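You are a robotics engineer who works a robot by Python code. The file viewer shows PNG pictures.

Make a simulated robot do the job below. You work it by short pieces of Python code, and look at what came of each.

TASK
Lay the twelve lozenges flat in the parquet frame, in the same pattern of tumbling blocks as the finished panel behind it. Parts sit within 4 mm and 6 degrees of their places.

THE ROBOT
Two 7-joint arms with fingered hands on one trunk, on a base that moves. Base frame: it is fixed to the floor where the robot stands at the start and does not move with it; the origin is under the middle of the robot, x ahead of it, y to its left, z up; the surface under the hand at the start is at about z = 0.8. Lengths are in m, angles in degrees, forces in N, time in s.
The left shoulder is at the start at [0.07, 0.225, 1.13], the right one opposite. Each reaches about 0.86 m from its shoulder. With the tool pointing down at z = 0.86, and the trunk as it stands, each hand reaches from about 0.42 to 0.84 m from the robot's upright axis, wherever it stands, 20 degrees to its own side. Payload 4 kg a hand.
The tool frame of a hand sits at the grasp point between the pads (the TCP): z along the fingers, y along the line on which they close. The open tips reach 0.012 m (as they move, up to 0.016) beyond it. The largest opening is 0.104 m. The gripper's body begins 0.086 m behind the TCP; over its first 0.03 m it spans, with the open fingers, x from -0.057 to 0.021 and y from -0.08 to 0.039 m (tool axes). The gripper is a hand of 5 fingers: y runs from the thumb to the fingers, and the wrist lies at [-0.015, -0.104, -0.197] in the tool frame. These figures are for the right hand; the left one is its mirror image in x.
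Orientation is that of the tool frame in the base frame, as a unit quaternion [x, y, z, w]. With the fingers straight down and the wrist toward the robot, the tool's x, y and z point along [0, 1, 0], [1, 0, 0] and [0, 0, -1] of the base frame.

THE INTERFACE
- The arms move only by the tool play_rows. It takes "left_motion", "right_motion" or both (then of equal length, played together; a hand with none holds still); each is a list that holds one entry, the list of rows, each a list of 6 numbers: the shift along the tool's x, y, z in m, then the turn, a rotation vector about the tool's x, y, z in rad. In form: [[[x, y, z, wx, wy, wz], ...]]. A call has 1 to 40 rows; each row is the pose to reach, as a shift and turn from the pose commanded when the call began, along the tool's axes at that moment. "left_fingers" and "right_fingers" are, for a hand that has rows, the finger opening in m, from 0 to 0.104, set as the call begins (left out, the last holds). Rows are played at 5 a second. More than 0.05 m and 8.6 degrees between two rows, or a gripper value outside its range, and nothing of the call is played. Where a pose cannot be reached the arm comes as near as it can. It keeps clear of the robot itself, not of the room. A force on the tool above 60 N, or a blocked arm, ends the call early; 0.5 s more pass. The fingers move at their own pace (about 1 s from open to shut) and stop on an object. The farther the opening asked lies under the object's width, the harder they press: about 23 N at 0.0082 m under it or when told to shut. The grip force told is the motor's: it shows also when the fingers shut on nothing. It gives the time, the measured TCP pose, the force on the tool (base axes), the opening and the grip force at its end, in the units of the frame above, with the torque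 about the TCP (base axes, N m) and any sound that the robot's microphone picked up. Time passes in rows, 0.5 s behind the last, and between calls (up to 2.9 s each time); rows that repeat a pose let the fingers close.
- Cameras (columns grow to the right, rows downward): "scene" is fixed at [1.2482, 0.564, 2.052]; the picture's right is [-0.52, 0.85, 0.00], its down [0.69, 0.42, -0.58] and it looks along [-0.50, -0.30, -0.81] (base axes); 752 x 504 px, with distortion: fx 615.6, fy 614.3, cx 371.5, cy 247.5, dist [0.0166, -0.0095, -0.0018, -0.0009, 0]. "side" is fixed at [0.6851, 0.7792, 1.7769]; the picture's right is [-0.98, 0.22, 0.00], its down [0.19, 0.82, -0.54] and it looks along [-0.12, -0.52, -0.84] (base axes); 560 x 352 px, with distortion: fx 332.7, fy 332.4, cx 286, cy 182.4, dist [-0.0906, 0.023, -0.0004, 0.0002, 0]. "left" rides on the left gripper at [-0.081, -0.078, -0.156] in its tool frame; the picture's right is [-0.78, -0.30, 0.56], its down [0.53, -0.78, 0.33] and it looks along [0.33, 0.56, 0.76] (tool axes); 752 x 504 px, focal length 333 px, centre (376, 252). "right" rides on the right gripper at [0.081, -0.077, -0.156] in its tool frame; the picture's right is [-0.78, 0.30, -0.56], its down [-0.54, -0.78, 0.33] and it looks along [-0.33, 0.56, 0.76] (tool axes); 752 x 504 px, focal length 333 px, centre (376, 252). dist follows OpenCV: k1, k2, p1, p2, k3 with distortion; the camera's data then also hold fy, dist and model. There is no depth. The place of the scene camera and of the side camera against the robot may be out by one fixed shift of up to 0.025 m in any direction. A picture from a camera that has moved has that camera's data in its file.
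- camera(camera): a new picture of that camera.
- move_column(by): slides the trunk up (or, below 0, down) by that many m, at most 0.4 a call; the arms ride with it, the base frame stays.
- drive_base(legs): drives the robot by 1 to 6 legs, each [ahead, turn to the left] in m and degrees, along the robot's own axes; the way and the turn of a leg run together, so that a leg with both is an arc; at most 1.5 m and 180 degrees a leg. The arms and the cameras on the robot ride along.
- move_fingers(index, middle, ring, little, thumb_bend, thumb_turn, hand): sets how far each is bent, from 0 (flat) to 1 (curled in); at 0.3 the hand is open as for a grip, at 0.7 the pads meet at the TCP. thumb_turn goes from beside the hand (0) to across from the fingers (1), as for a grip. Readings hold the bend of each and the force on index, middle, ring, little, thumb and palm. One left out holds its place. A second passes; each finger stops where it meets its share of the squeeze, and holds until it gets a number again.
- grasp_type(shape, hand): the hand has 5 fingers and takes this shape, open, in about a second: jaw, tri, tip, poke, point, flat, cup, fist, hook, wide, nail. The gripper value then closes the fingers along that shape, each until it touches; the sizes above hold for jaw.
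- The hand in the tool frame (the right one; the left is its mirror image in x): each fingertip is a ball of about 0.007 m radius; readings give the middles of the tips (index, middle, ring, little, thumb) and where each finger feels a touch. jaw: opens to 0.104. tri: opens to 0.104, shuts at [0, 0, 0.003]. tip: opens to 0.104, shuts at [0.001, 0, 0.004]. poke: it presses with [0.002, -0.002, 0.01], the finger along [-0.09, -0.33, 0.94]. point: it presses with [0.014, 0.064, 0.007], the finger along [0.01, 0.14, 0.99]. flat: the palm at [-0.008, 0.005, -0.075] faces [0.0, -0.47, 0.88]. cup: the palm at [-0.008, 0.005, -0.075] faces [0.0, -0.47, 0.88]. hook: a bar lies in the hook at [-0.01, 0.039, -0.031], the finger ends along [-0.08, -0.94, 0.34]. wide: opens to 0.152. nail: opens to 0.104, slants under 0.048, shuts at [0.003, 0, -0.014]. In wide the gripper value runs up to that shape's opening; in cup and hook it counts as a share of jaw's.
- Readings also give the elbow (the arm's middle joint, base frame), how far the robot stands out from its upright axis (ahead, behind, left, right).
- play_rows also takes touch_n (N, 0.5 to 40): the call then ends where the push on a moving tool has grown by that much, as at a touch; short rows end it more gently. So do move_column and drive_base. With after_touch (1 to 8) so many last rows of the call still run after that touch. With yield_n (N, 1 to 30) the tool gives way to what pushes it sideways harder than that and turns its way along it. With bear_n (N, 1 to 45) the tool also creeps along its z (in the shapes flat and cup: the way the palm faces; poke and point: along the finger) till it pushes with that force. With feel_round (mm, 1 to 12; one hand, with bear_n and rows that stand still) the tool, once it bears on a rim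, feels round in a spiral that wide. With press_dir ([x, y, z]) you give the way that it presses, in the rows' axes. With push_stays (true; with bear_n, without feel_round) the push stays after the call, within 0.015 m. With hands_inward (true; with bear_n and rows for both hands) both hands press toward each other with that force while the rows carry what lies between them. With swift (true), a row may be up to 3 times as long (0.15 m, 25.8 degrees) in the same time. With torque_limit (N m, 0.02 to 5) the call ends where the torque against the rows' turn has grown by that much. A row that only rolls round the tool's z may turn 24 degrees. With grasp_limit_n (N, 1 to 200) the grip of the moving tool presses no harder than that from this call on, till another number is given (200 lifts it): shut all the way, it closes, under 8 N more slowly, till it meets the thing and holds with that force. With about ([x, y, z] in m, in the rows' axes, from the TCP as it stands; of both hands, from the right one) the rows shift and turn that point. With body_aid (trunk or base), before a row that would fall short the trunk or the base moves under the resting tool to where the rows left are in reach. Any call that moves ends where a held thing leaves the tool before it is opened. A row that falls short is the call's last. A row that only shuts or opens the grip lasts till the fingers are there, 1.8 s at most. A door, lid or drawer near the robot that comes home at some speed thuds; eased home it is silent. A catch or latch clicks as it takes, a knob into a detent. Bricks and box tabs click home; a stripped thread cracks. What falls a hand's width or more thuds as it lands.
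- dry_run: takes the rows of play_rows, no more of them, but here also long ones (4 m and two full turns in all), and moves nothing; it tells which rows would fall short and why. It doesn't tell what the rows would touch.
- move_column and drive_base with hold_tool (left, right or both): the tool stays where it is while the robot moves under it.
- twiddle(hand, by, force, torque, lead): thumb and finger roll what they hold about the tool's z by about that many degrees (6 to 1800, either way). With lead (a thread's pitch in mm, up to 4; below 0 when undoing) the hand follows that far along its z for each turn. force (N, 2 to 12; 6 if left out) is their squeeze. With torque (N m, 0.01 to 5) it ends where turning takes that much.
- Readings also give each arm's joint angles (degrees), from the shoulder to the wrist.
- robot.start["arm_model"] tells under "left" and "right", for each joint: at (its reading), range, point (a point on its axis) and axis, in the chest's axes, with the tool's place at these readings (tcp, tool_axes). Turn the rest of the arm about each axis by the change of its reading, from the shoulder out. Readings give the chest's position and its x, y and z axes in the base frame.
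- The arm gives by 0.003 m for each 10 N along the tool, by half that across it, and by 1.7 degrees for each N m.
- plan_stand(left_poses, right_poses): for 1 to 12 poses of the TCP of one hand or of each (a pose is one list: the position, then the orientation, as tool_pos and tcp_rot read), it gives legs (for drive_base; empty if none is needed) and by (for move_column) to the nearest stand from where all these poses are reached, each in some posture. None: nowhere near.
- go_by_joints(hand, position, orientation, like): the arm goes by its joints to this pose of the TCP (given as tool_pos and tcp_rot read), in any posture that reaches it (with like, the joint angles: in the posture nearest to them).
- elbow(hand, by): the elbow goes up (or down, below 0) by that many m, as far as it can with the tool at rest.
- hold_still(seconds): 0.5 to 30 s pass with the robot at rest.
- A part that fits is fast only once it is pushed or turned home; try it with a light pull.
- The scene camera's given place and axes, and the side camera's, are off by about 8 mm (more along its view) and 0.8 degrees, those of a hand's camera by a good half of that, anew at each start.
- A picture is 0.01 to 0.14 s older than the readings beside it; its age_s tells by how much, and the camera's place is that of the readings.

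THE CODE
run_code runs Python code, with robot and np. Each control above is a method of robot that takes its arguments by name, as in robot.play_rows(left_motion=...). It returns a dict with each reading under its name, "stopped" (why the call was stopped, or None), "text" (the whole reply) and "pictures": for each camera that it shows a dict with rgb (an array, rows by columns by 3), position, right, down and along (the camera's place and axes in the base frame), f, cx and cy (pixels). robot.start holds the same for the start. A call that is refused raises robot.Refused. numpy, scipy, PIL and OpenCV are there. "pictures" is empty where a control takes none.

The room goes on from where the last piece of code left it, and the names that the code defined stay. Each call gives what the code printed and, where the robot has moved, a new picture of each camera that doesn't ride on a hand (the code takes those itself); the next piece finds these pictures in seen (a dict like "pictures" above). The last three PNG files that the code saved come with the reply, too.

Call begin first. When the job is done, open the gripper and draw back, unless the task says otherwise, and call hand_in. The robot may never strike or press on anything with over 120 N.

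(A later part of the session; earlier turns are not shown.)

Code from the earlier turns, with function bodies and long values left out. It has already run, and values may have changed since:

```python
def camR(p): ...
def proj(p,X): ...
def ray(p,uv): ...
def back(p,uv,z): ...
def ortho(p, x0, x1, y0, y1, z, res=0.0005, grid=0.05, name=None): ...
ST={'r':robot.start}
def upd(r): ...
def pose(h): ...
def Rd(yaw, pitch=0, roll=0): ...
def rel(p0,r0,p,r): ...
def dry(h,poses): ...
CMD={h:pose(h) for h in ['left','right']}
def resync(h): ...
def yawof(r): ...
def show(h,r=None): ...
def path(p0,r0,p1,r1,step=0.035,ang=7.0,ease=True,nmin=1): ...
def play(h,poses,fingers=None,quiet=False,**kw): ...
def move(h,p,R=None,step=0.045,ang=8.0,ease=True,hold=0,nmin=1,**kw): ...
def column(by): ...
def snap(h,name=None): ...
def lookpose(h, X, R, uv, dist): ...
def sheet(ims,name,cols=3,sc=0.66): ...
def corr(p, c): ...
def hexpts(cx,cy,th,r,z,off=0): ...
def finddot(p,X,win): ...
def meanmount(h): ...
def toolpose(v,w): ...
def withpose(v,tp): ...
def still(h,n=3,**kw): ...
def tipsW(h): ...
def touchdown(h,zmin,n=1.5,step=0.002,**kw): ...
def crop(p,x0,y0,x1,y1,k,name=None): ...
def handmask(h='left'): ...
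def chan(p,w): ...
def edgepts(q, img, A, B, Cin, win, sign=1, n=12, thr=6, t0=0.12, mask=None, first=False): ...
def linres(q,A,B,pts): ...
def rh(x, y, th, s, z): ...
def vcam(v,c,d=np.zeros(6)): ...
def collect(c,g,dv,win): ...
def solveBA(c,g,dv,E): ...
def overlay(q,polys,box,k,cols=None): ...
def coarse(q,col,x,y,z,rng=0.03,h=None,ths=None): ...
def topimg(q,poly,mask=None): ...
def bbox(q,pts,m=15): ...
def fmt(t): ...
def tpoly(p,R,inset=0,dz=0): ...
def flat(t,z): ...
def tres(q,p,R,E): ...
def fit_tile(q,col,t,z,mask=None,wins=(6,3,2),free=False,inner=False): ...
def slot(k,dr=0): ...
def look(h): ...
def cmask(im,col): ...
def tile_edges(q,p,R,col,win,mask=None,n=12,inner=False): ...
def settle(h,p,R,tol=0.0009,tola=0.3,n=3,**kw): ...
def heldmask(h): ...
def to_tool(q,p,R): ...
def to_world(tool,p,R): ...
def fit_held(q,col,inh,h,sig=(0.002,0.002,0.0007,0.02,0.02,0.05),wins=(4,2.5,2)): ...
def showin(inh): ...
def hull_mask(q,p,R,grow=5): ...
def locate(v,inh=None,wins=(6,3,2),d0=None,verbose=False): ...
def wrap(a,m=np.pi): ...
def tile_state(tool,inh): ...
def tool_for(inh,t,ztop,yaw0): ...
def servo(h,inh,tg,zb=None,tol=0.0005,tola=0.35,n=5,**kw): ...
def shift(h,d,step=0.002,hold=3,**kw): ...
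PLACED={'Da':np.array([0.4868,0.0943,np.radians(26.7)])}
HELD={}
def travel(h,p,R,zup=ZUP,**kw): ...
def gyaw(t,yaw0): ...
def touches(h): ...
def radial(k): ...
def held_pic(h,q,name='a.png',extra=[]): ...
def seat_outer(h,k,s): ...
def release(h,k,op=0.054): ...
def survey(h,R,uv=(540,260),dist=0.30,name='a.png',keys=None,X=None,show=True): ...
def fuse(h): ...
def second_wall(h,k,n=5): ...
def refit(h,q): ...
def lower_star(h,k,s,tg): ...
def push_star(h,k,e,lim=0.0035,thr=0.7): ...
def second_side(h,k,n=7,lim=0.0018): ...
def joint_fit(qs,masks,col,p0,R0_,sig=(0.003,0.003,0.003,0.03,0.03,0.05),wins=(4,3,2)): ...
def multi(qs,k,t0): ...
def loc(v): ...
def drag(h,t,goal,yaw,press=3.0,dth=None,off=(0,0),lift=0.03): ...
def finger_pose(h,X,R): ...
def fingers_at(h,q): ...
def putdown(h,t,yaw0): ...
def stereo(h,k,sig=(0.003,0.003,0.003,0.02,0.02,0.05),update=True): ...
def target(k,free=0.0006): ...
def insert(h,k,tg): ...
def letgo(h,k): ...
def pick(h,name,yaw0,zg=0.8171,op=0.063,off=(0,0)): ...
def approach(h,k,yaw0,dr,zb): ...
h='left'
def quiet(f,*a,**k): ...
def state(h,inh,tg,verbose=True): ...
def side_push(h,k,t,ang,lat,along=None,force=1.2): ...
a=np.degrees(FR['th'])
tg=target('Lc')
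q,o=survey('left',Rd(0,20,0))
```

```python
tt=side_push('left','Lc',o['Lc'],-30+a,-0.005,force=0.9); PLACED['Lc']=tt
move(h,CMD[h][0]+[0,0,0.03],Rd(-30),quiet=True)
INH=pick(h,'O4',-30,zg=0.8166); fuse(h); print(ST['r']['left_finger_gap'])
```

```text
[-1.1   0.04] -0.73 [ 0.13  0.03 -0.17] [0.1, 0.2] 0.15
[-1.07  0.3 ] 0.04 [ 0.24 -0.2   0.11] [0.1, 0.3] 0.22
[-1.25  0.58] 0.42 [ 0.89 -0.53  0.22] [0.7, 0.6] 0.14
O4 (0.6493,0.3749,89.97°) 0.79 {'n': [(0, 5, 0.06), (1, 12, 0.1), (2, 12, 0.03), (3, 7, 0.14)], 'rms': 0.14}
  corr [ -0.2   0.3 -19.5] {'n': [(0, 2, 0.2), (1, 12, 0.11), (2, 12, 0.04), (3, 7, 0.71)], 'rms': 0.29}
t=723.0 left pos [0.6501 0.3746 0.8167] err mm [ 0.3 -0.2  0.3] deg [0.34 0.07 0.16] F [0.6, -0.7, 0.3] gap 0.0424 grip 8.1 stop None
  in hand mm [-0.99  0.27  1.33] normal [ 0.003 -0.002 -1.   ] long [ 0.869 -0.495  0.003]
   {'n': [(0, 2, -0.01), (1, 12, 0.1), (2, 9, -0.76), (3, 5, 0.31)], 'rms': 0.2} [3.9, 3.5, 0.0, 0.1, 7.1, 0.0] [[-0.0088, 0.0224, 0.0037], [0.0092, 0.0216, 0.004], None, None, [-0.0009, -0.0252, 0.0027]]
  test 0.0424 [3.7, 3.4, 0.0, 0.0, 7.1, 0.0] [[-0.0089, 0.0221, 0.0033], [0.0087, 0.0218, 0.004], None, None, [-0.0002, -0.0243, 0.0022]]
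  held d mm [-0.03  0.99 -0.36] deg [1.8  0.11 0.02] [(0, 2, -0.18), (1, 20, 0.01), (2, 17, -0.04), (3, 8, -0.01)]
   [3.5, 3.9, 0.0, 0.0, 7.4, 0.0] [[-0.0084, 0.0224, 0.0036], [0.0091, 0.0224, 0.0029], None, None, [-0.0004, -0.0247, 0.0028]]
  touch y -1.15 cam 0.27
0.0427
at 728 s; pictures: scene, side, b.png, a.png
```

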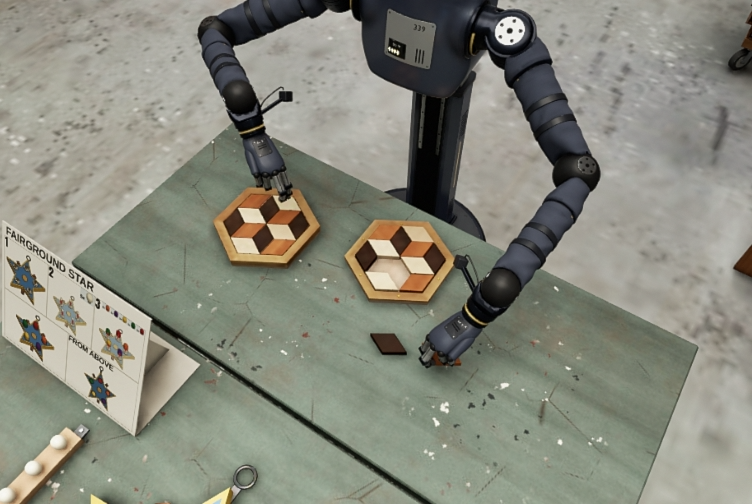

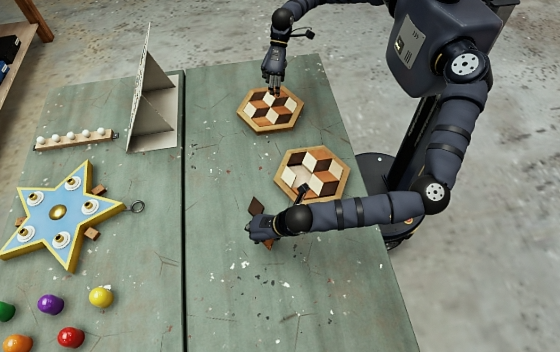

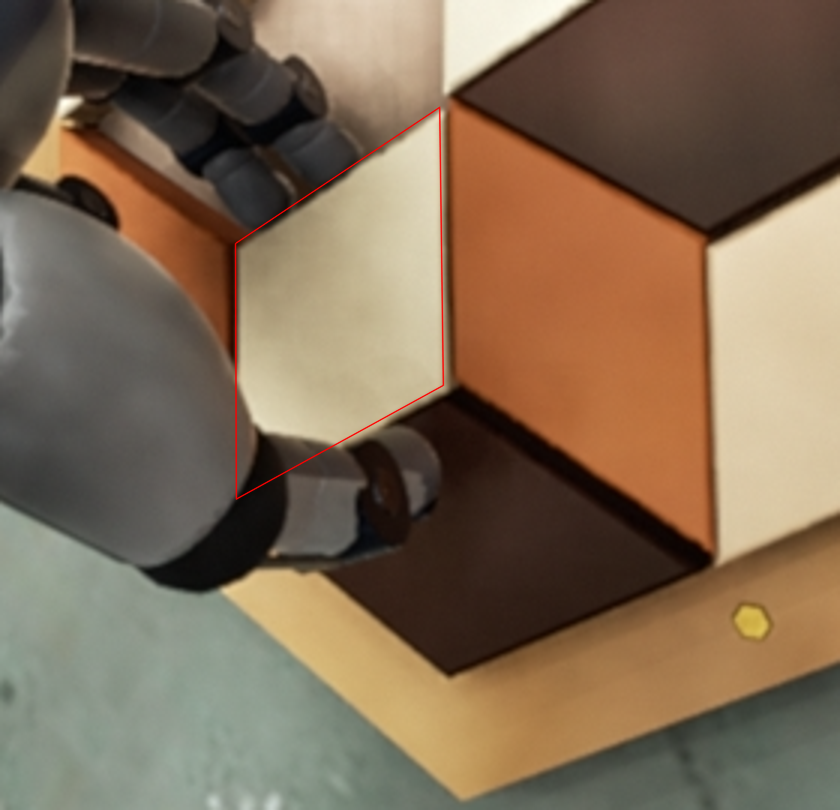

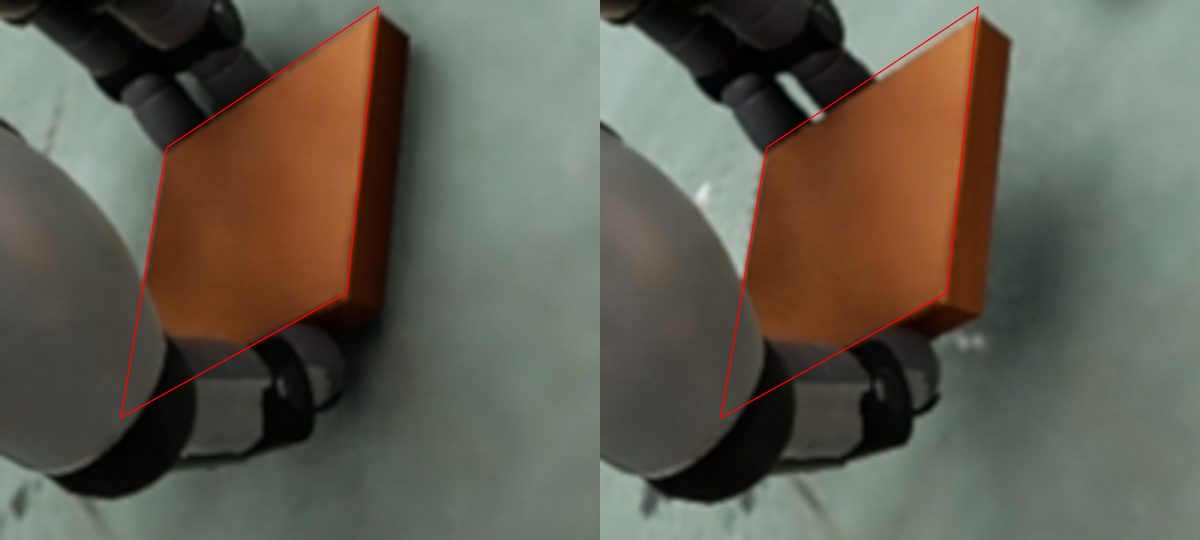

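```python
q,s,e=approach(h,'Oc',27,-0.0005,0.021)
travel('right',(0.58,-0.06,0.89),Rd(75),quiet=True)
INH=stereo(h,'Oc')
```

```text
err [-1.66 -0.46] -0.82° bottom 30.7 inh [-0.7 -1.   1.3] touch y -1.4 F [0.06, 0.06, -0.33] [3.5, 3.9, 0.0, 0.0, 7.4]
  err [ 0.51 -0.62] 1.37° bottom 21.3 inh [-1.4 -0.7  1.3] touch y -1.6 F [0.06, 0.12, -0.73] [3.7, 4.0, 0.1, 0.0, 7.7]
  loc [0.69 0.11 0.65] [-0.    0.02  0.04] [(0, 3, 0.07), (1, 9, 0.05), (2, 9, -0.05), (4, 18, 0.01), (5, 24, -0.03)]
  loc [ 0.75 -0.35 -0.13] [ 0.02  0.04 -0.09] [(0, 21, 0.09), (1, 3, -0.1), (3, 9, 0.04), (4, 24, 0.0), (5, 24, -0.01)]
d mm [-0.86 -1.08  1.96] deg [0.01 0.56 0.24]
[(0, 2, -1.2, 0.02), (1, 20, -0.04, 0.11), (2, 16, -0.13, 0.14), (3, 8, -0.18, 0.09)]
[(1, 20, -0.01, 0.11), (2, 20, 0.1, 0.31), (3, 18, 0.06, 0.35)]
  in hand mm [-1.93 -1.93 -0.64] normal [-0.002  0.007 -1.   ] long [ 0.864 -0.503 -0.005]
  touch y -1.6 cam -0.67
at 736 s; pictures: scene, side, b.png, c.png
```

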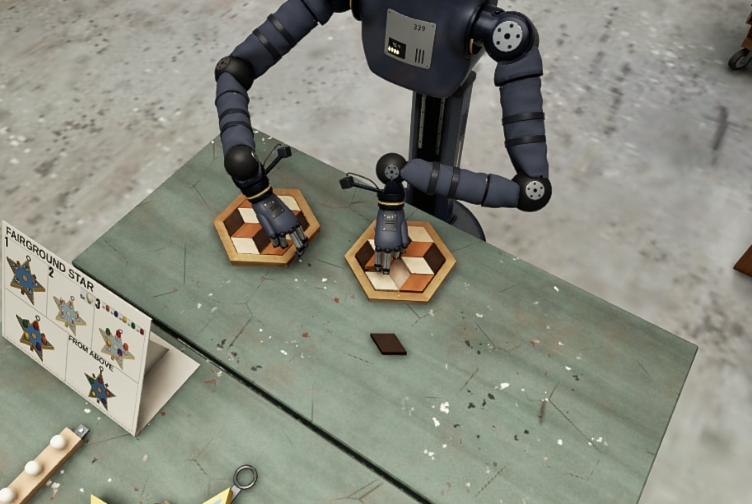

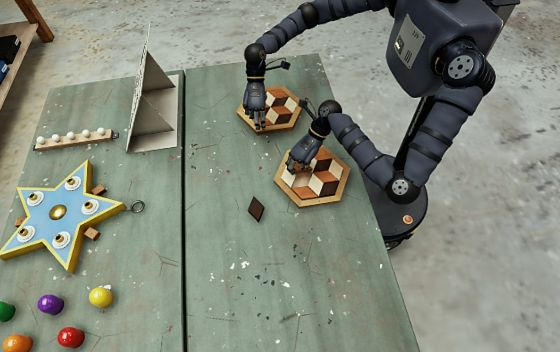

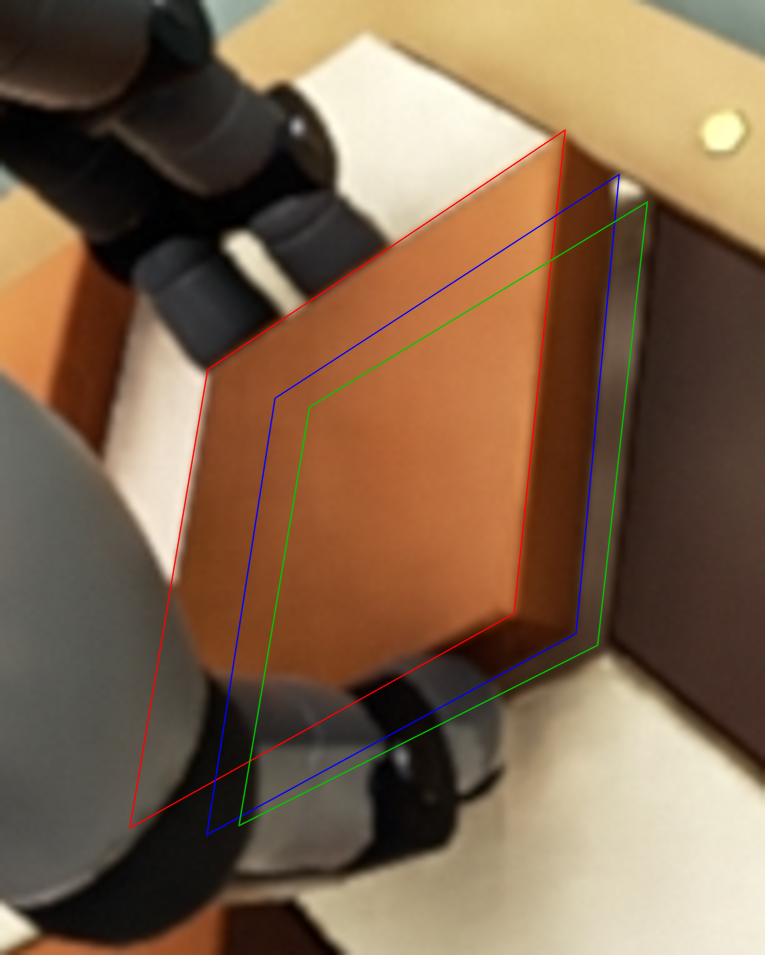

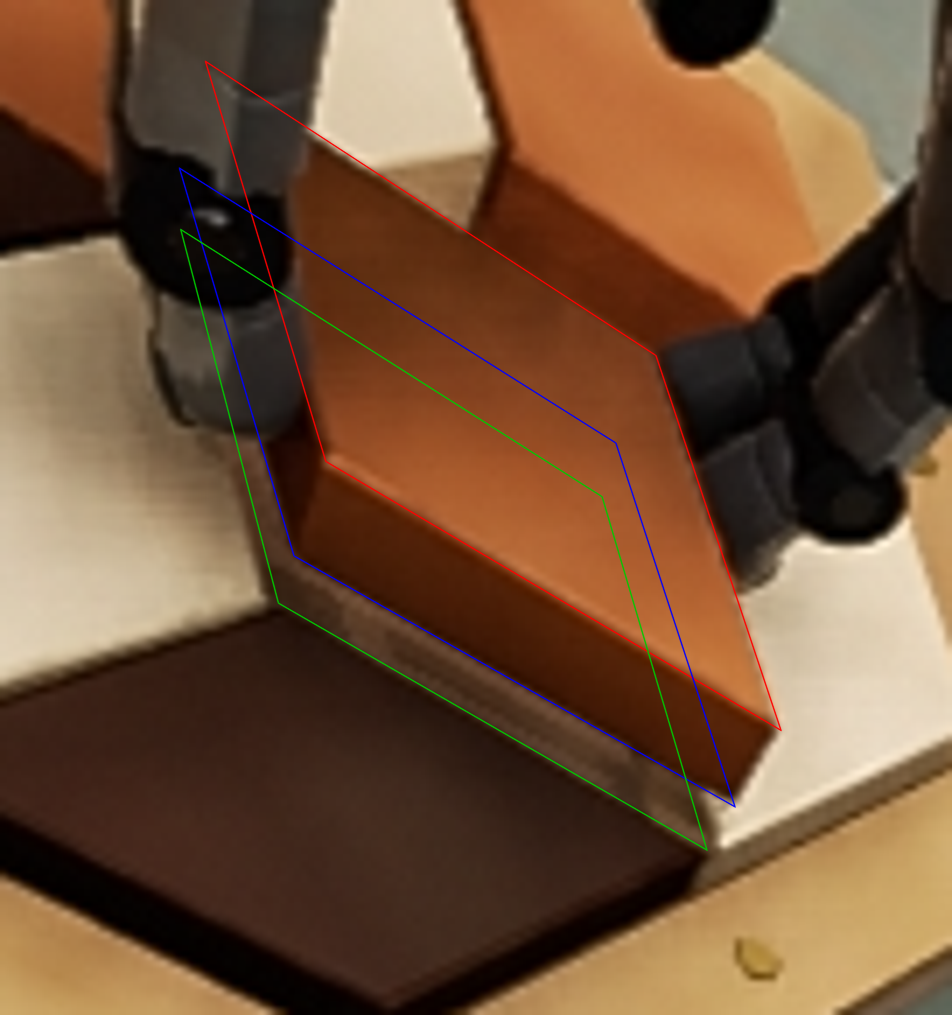

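```python
i0=HELD[h]['inh']; HELD[h]['inh']=(i0[0]+np.array([0.0002,0.0002,0.0004]),i0[1])
tg=target('Oc')
q,s,e=insert(h,'Oc',tg)
stereo(h,'Oc',update=False);
```

```text
La Ld play mm 2.65
  Da free
  target offset [-0.45  0.35] radial -0.57
  err [ 0.21 -1.72] 1.56° bottom 23.1 inh [-1.8 -1.6 -0.2] touch y -1.6 F [-0.1, -0.28, 0.5] [3.7, 4.0, 0.0, 0.0, 7.7]
  err [0.06 0.47] -0.03° bottom 18.2 inh [-1.8 -1.6 -0.2] touch y -1.7 F [-0.16, -0.01, -0.1] [3.7, 4.0, 0.0, 0.0, 7.7]
  err [0.01 0.98] -1.36° bottom 18.2 inh [-1.2 -1.6 -0.2] touch y -1.4 F [-0.02, 0.33, -0.29] [3.4, 4.3, 0.1, 0.0, 7.6]
  err [ 0.2  -0.18] 0.10° bottom 16.2 inh [-1.3 -1.8 -0.2] touch y -1.0 F [-0.02, 0.17, 0.18] [3.2, 3.8, 0.0, 0.1, 6.9]
  err [-0.07 -0.86] 1.18° bottom 16.9 inh [-1.8 -1.6 -0.2] touch y -1.5 F [0.19, 0.15, 0.48] [3.8, 3.8, 0.0, 0.0, 7.6]
  err [ 0.83 -0.42] 0.23° bottom 17.9 inh [-1.8 -1.6 -0.2] touch y -1.4 F [0.07, -0.25, -0.38] [3.9, 3.7, 0.1, 0.0, 7.6]
  err [-0.31  0.96] -0.32° bottom 17.4 inh [-1.8 -1.6 -0.2] touch y -1.8 F [-0.08, 0.44, -0.26] [3.7, 3.8, 0.1, 0.0, 7.6]
  err [-1.34  0.99] -0.15° bottom 13.1 inh [-1.9 -1.5 -0.2] touch y -2.1 F [0.08, 0.07, -0.39] [3.9, 3.8, 0.1, 0.1, 7.8]
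t=742.7 left pos [0.4888 0.1448 0.8375] err mm [-0.9  0.2  7.8] deg [0.06 0.1  0.09] F [0.3, -0.3, 0.9] gap 0.0431 grip 7.6 stop stopped in row 3 (left hand): the force on the tool changed by as much as was asked; the commanded pose now lies on the row's line, as far along as the tool got
  err [-1.02  0.74] -0.94° bottom 12.8 inh [-1.4 -1.6 -0.2] touch y -2.2 F [-0.23, -0.08, 0.39] [3.3, 3.8, 0.1, 0.0, 7.8]
  loc [-0.17  0.28 -0.3 ] [-0.02 -0.02  0.03] [(0, 3, 0.01), (1, 8, 0.04), (2, 7, -0.01), (4, 18, 0.01), (5, 24, -0.0)]
  loc [ 0.75 -0.19 -0.02] [ 0.02  0.07 -0.12] [(0, 17, 0.05), (1, 3, -0.16), (3, 9, -0.0), (4, 24, 0.02), (5, 24, -0.03)]
d mm [ 0.01 -0.59  0.92] deg [-0.03  1.71  1.05]
[(0, 2, -0.69, 0.07), (1, 20, -0.02, 0.11), (2, 16, -0.23, 0.35), (3, 8, -0.18, 0.14)]
[(0, 2, -0.13, 0.17), (1, 20, -0.05, 0.29), (2, 20, 0.02, 0.32), (3, 16, 0.07, 0.37)]
  in hand mm [-1.98 -1.85 -1.13] normal [-0.015  0.034 -0.999] long [ 0.862 -0.505 -0.03 ]
  touch y -2.15 cam -1.59
at 744 s; pictures: scene, side, b.png, c.png
```

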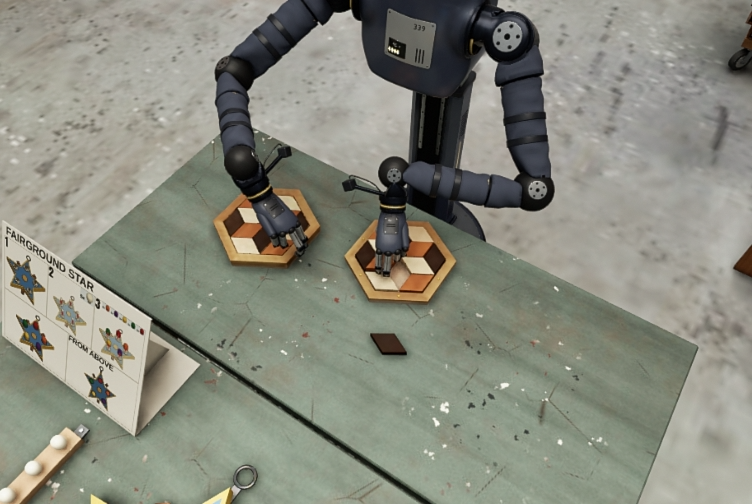

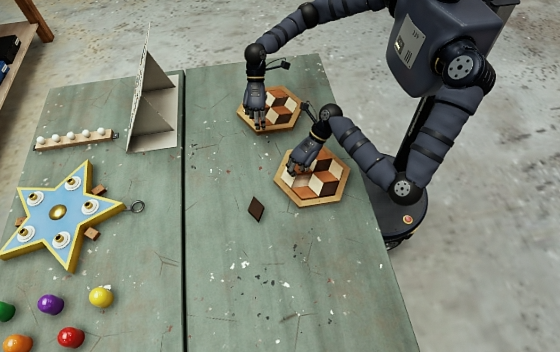

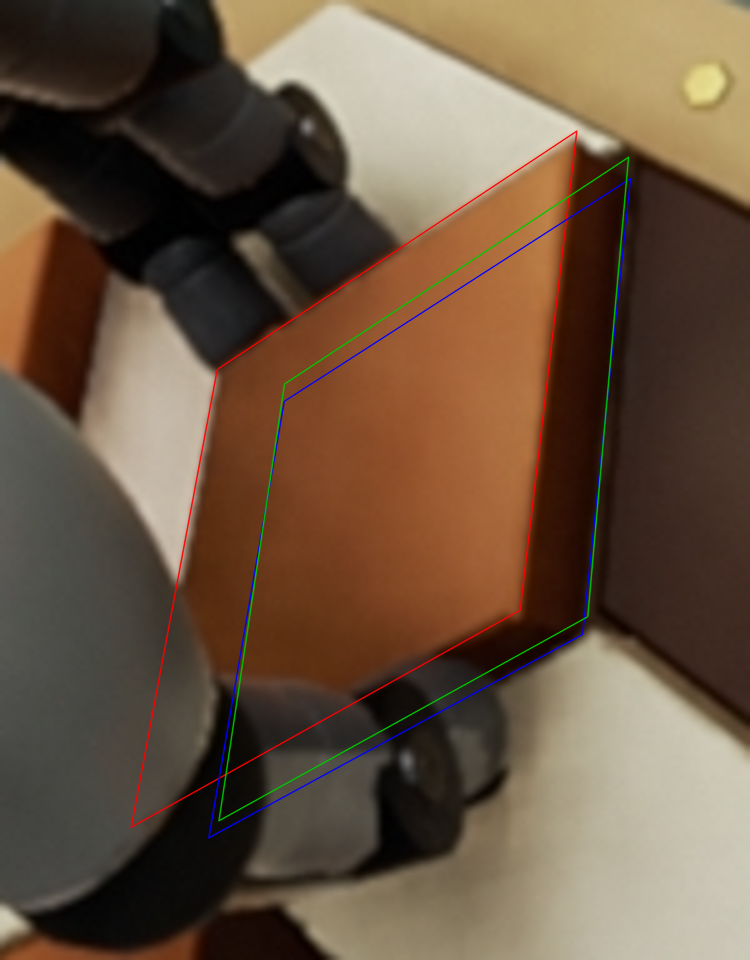

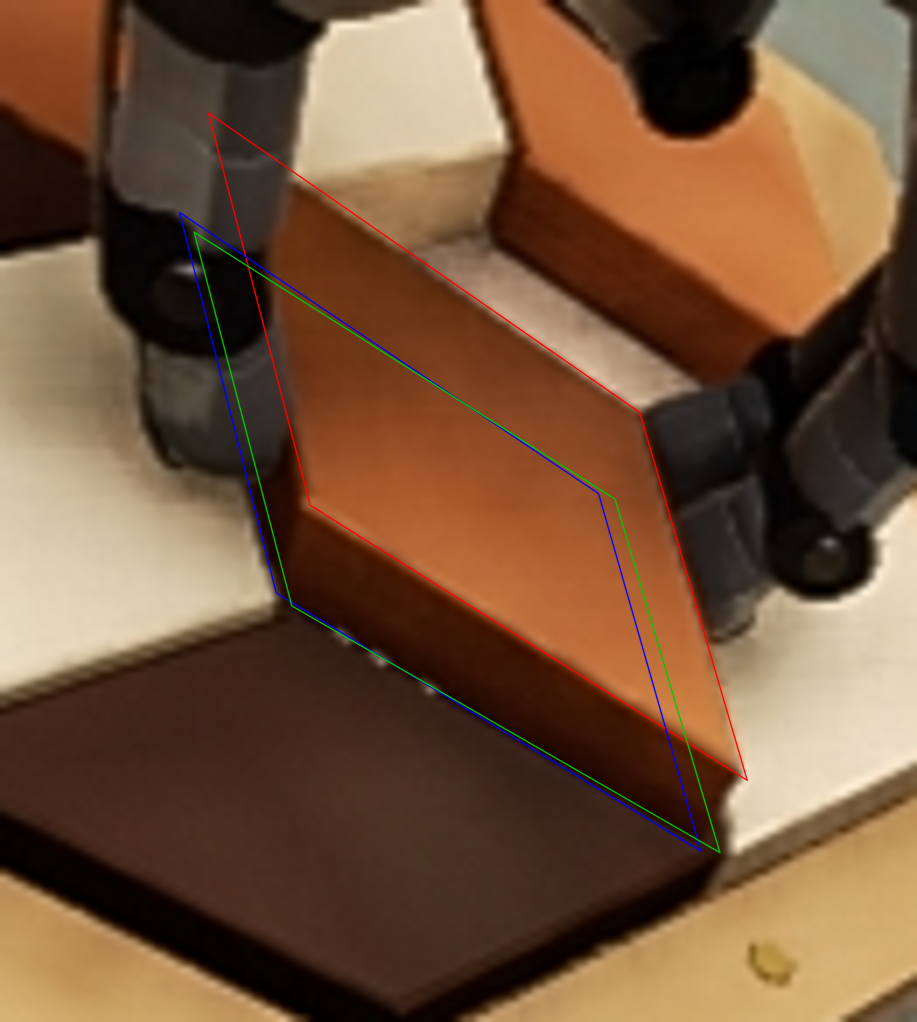

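```python
shift(h,np.array([0.0,0,0.0008]),hold=1,quiet=True)
for i in range(4):
    q,s,e=state(h,None,tg)
    ny=np.array([np.cos(np.radians(30+a)),np.sin(np.radians(30+a))]); en=e[:2]@ny; print('   across channel',round(en*1000,2))
    if abs(en-0.0002)<0.0003: break
    shift(h,np.r_[-(en-0.0002)*ny*0.7,0],hold=3,quiet=True)
r=shift(h,np.array([0,0,-0.005]),step=0.001,hold=0,touch_n=2.5,quiet=True)
still(h,4,quiet=True); q,s,e=state(h,None,tg); print('   across channel',round(e[:2]@ny*1000,2))
stereo(h,'Oc',update=False);
```

```text
err [-0.87  0.93] -1.00° bottom 13.4 inh [-1.4 -1.6 -0.2] touch y -1.7 F None [3.3, 3.8, 0.0, 0.1, 7.1]
   across channel -0.36
  err [-0.66  0.85] -0.93° bottom 13.4 inh [-1.4 -1.6 -0.2] touch y -1.3 F [0.58, 0.07, -0.37] [3.3, 3.7, 0.1, 0.1, 7.0]
   across channel -0.21
  err [0.67 0.68] 0.23° bottom 13.3 inh [-2.1 -1.6 -0.2] touch y -1.5 F [-0.23, -0.33, 0.16] [3.8, 3.5, 0.0, 0.0, 7.5]
   across channel 0.91
  err [0.02 0.39] 0.19° bottom 13.1 inh [-1.9 -1.5 -0.2] touch y -1.6 F [0.2, 0.24, -0.01] [4.0, 3.7, 0.0, 0.1, 8.2]
   across channel 0.19
t=747.8 left pos [0.4892 0.1452 0.8367] err mm [0.2 0.3 3.4] deg [ 0. -0.  0.] F [0.0, 0.1, 0.2] gap 0.043 grip 7.9 stop stopped in row 3 (left hand): the force on the tool changed by as much as was asked; the commanded pose now lies on the row's line, as far along as the tool got
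  err [-0.07  0.42] -0.97° bottom 13.1 inh [-1.4 -1.8 -0.2] touch y -2.0 F [0.27, -0.14, 0.72] [3.3, 3.7, 0.1, 0.1, 8.1]
   across channel 0.12
  loc [ 0.55 -0.19  0.3 ] [-0.02 -0.01  0.06] [(0, 3, -0.02), (1, 8, 0.05), (2, 7, -0.06), (4, 18, 0.0), (5, 24, -0.01)]
  loc [ 0.74 -0.21  0.06] [ 0.01  0.06 -0.11] [(0, 19, 0.05), (1, 3, -0.17), (3, 9, -0.0), (4, 24, 0.01), (5, 24, -0.02)]
d mm [-0.08 -0.39  0.65] deg [0.32 0.77 0.72]
[(0, 2, -0.59, 0.12), (1, 20, 0.03, 0.1), (2, 17, -0.22, 0.3), (3, 8, -0.15, 0.09)]
[(0, 3, -0.3, 0.24), (1, 20, -0.09, 0.27), (2, 20, 0.07, 0.35), (3, 17, 0.06, 0.37)]
  in hand mm [-1.73 -2.05 -0.85] normal [-0.013  0.017 -1.   ] long [ 0.866 -0.5   -0.02 ]
  touch y -2.05 cam -1.81
at 749 s; pictures: scene, side, b.png, c.png
```

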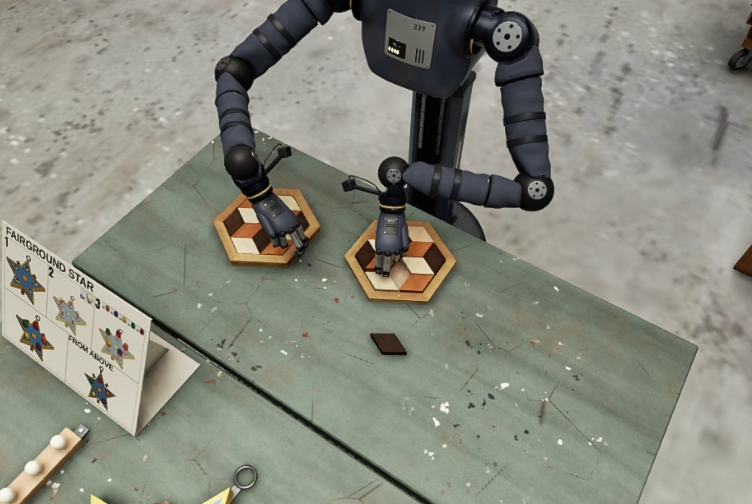

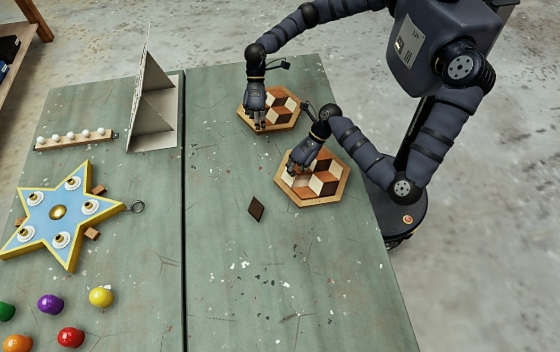

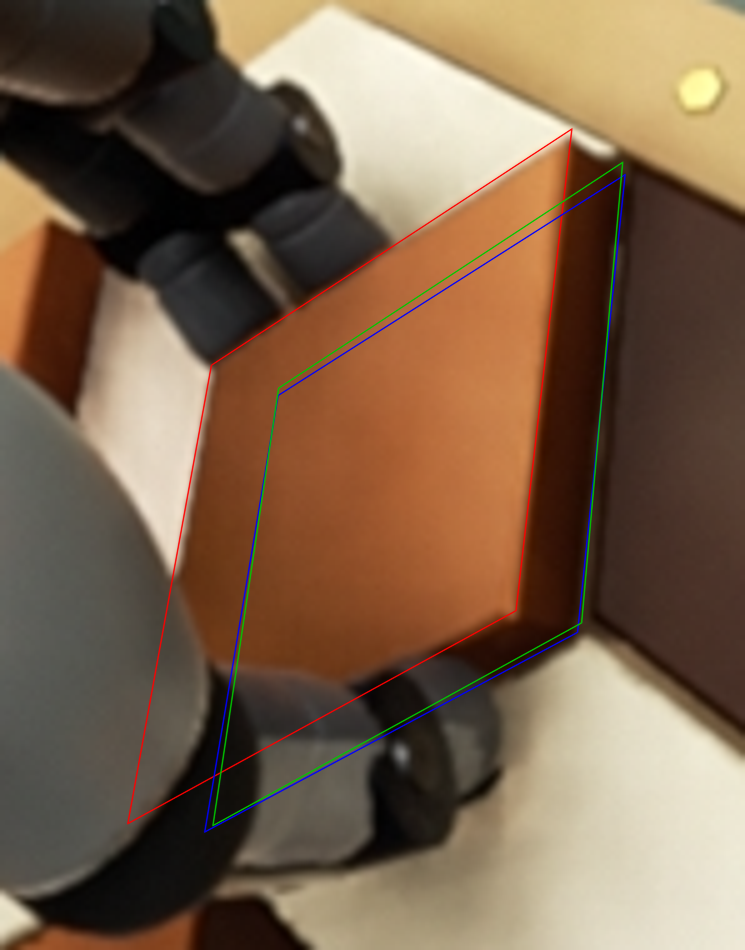

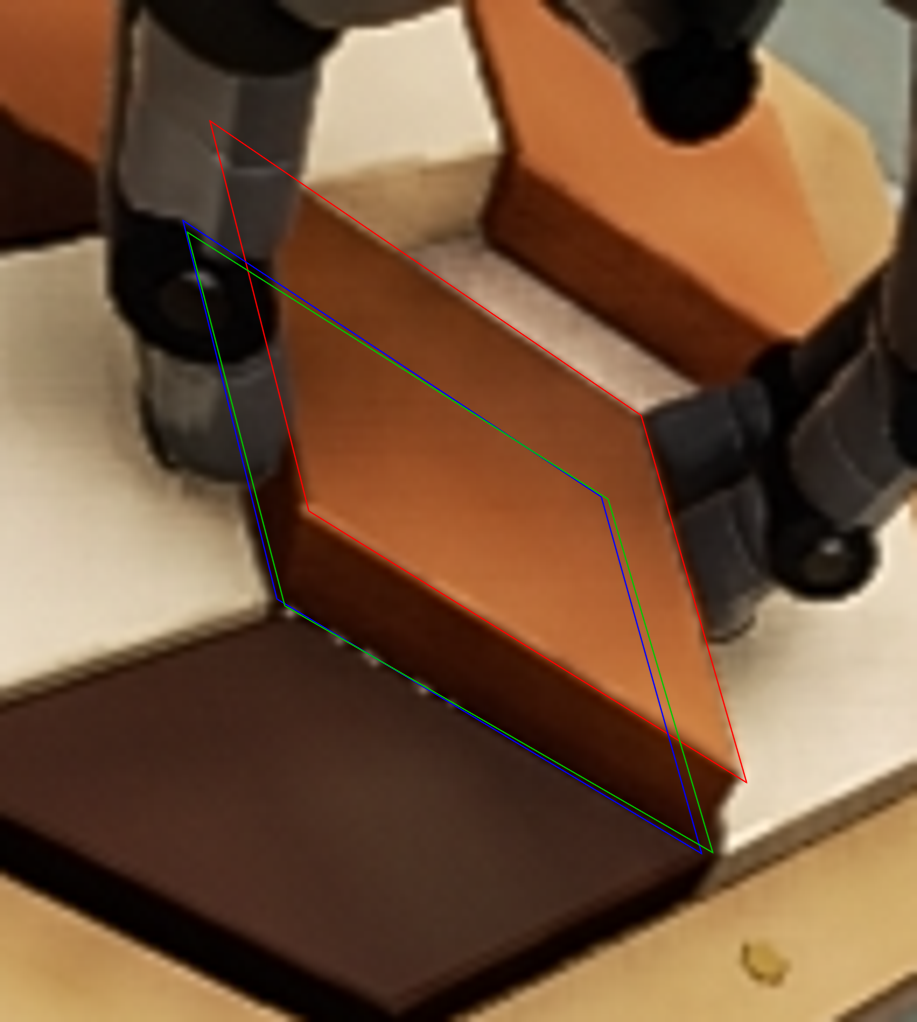

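```python
letgo(h,'Oc')
travel('right',(0.52,-0.16,0.95),Rd(60),quiet=True)
q,o=survey('left',Rd(0,20,0))
```

```text
loc [-0.84  0.73  0.44] [0.02 0.03 0.01] [(0, 22, 0.03), (1, 23, 0.02), (2, 24, -0.07), (3, 22, 0.02), (4, 22, 0.0), (5, 24, -0.05)]
Da off mm [ 0.23 -0.2 ] 0.06 {'n': [(0, 12, 0.01), (1, 12, -0.04), (2, 12, 0.03), (3, 12, -0.03)], 'rms': 0.04}
Lb off mm [-0.45 -0.25] 0.36 {'n': [(0, 12, -0.18), (1, 12, -0.22), (2, 12, -0.17), (3, 12, -0.53)], 'rms': 0.23}
Db off mm [-0.2   0.26] -0.11 {'n': [(0, 12, -0.12), (1, 12, -0.1), (2, 12, -0.1), (3, 11, -1.41)], 'rms': 0.12}
Oa off mm [1.1  0.35] 0.11 {'n': [(0, 12, 0.12), (1, 12, -0.26), (2, 12, 0.06), (3, 12, -0.04)], 'rms': 0.15}
Ob off mm [ 0.56 -0.39] 0.94 {'n': [(1, 12, -0.48), (2, 12, -0.02), (3, 12, -0.47)], 'rms': 0.38}
La off mm [0.61 0.19] 0.2 {'n': [(0, 12, 0.11), (1, 12, 0.06), (2, 12, 0.04), (3, 12, 0.04)], 'rms': 0.08}
Ld off mm [-0.68 -0.83] 0.24 {'n': [(0, 12, 0.24), (1, 12, 0.13), (2, 12, 0.21), (3, 12, 0.16)], 'rms': 0.18}
Dd off mm [-2.05 -1.21] 0.59 {'n': [(0, 12, 0.2), (1, 12, 0.2), (2, 12, 0.39), (3, 12, 1.74)], 'rms': 0.32}
Od off mm [-1.34 -1.96] 0.49 {'n': [(0, 12, -0.02), (1, 12, -0.27), (2, 12, -0.03), (3, 12, -0.11)], 'rms': 0.13}
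Lc off mm [-1.19  0.7 ] -0.06 {'n': [(0, 12, -0.02), (1, 12, 0.18), (2, 12, -0.06), (3, 12, 0.25)], 'rms': 0.18}
Oc off mm [-0.12  0.77] -0.75 {'n': [(0, 12, -1.15), (1, 12, -0.59), (2, 12, -0.1), (3, 12, -0.23)], 'rms': 0.36}
at 757 s; pictures: scene, side, b.png, c.png, a.png
```

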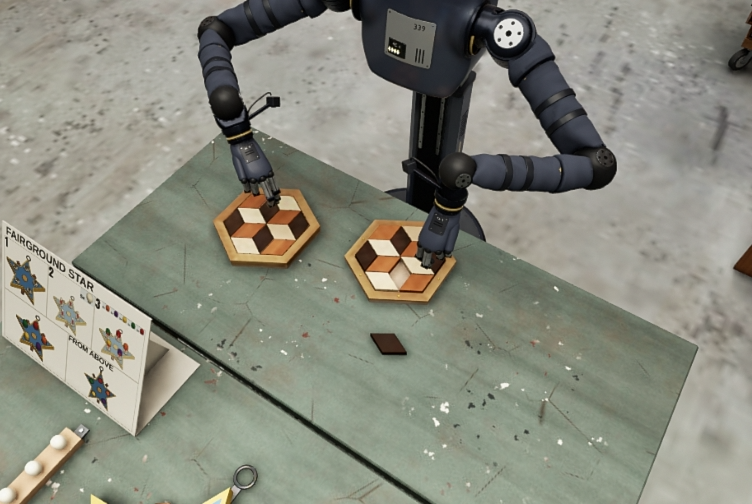

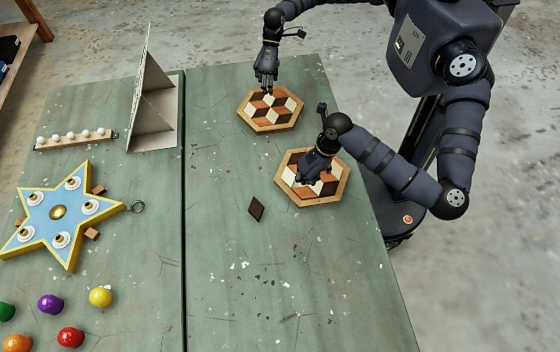

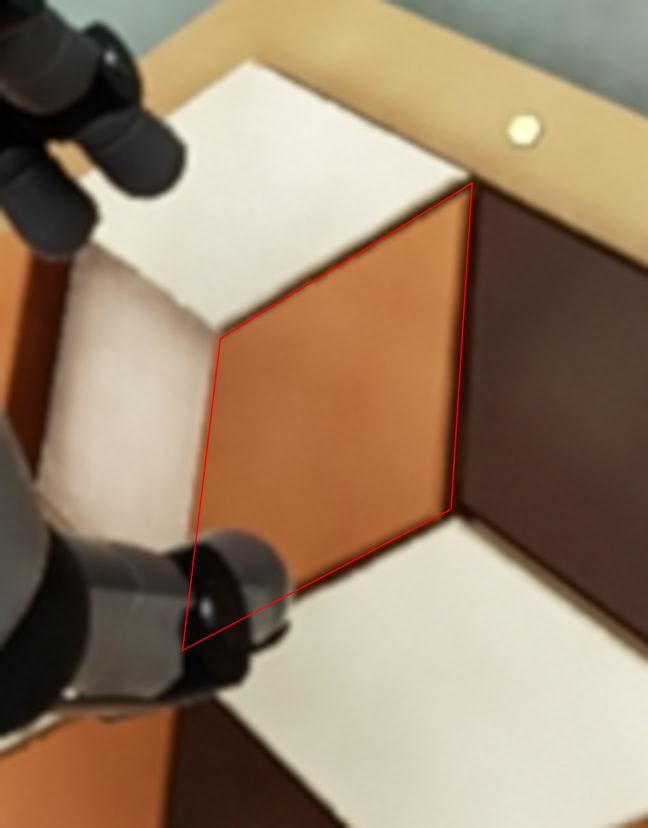

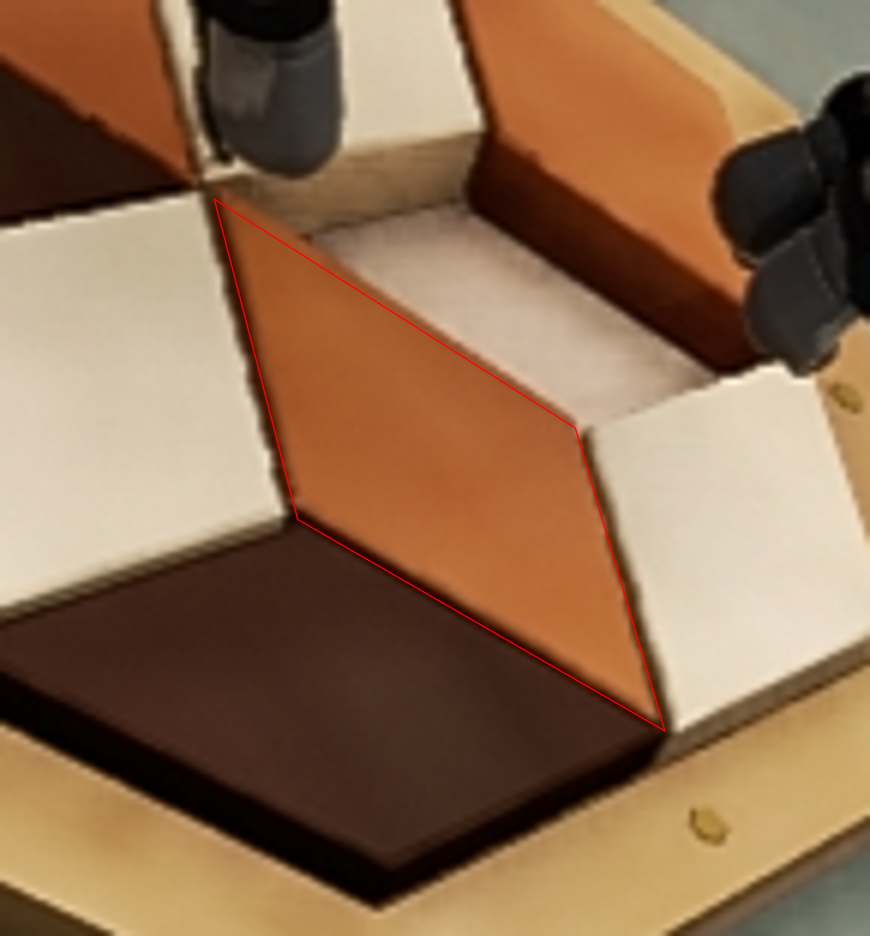

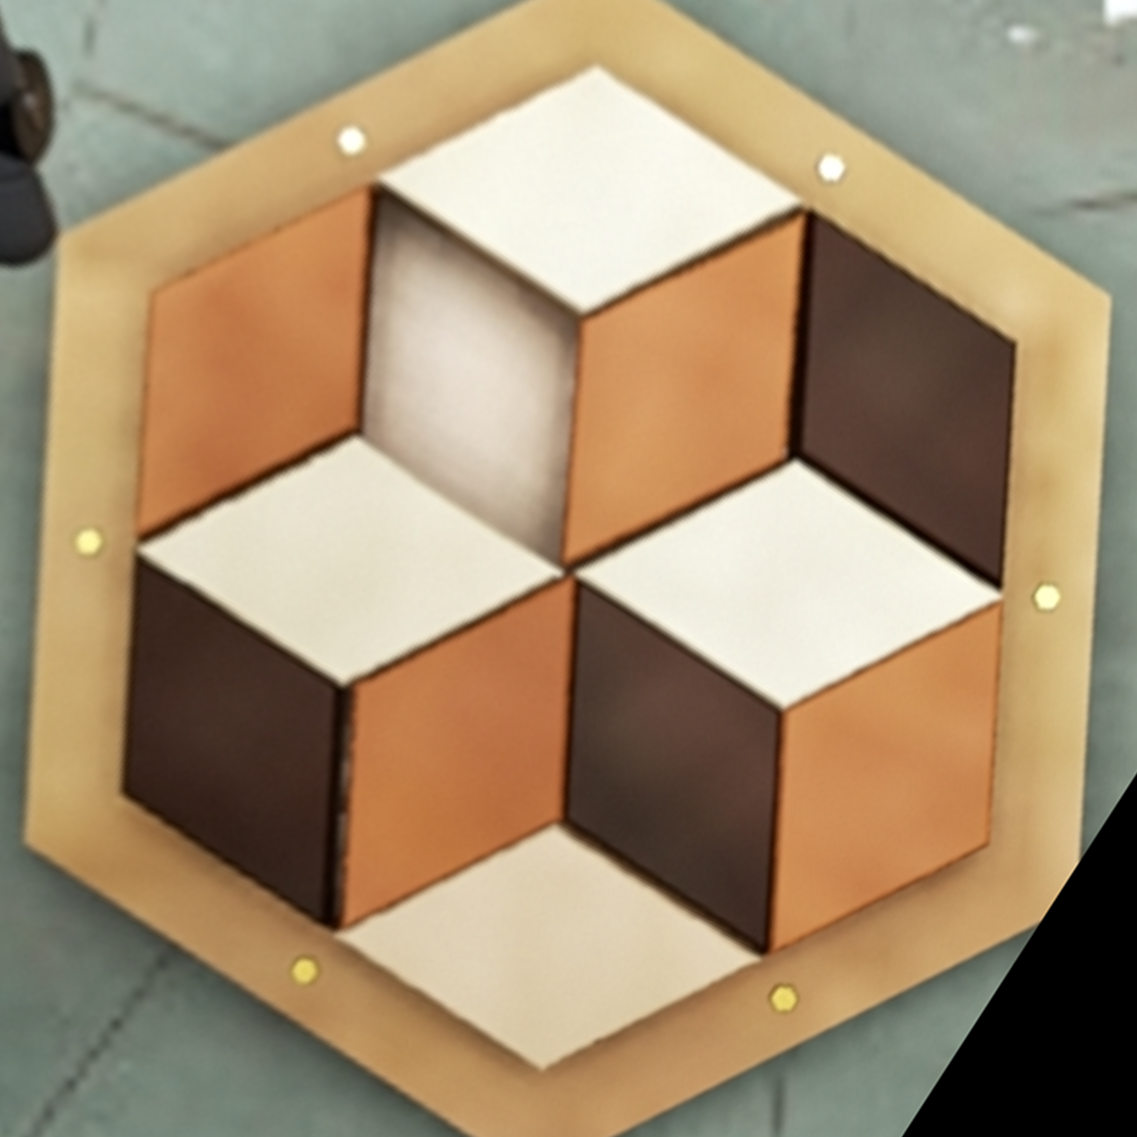

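```python
PLACED['Lc']=o['Lc']
travel('left',(0.56,0.46,0.96),Rd(0),quiet=True)
tt=side_push('right','Oc',slot('Oc')+[-0.0002,0.0011,0],90+a,0.004,force=1.2); PLACED['Oc']=tt
travel('right',(0.52,-0.16,0.95),Rd(60),quiet=True)
q,o=survey('left',Rd(0,20,0),keys=['Oa','La','Lc','Oc','Da'])
```

```text
[-0.45  0.44] -0.95 [-0.02  0.07 -0.25] [0.1, 0.1] 0.15
[-0.34 -1.21] -0.3 [0.16 0.08 0.26] [0.1, 0.1] 0.15
[-0.13 -1.55] 0.37 [0.2  0.67 0.43] [0.2, 0.3] 0.22
[-0.23 -1.69] -0.12 [0.3  1.43 0.37] [0.5, 1.0] 0.26
  loc [ 0.22  1.28 -0.21] [ 0.02 -0.03  0.03] [(0, 23, 0.02), (1, 23, 0.02), (2, 24, -0.03), (3, 21, 0.03), (4, 21, -0.0), (5, 24, 0.0)]
Oa off mm [1.19 0.23] -0.02 {'n': [(0, 11, 0.14), (1, 12, -0.23), (2, 12, 0.06), (3, 12, -0.03)], 'rms': 0.17}
La off mm [0.6  0.06] 0.15 {'n': [(0, 12, 0.09), (1, 12, 0.04), (2, 12, 0.05), (3, 12, 0.1)], 'rms': 0.08}
Lc off mm [-1.03  0.63] -0.12 {'n': [(0, 12, 0.08), (1, 12, 0.14), (2, 12, 0.03), (3, 12, 0.17)], 'rms': 0.13}
Oc off mm [-1.67 -1.61] 0.9 {'n': [(0, 12, 0.1), (1, 12, -0.34), (2, 12, 0.13), (3, 12, -0.26)], 'rms': 0.21}
Da off mm [-0.   -0.62] -0.31 {'n': [(0, 12, -0.33), (1, 12, -0.14), (2, 12, -0.25), (3, 12, -0.18)], 'rms': 0.19}
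at 780 s; pictures: scene, side, b.png, a.png
```

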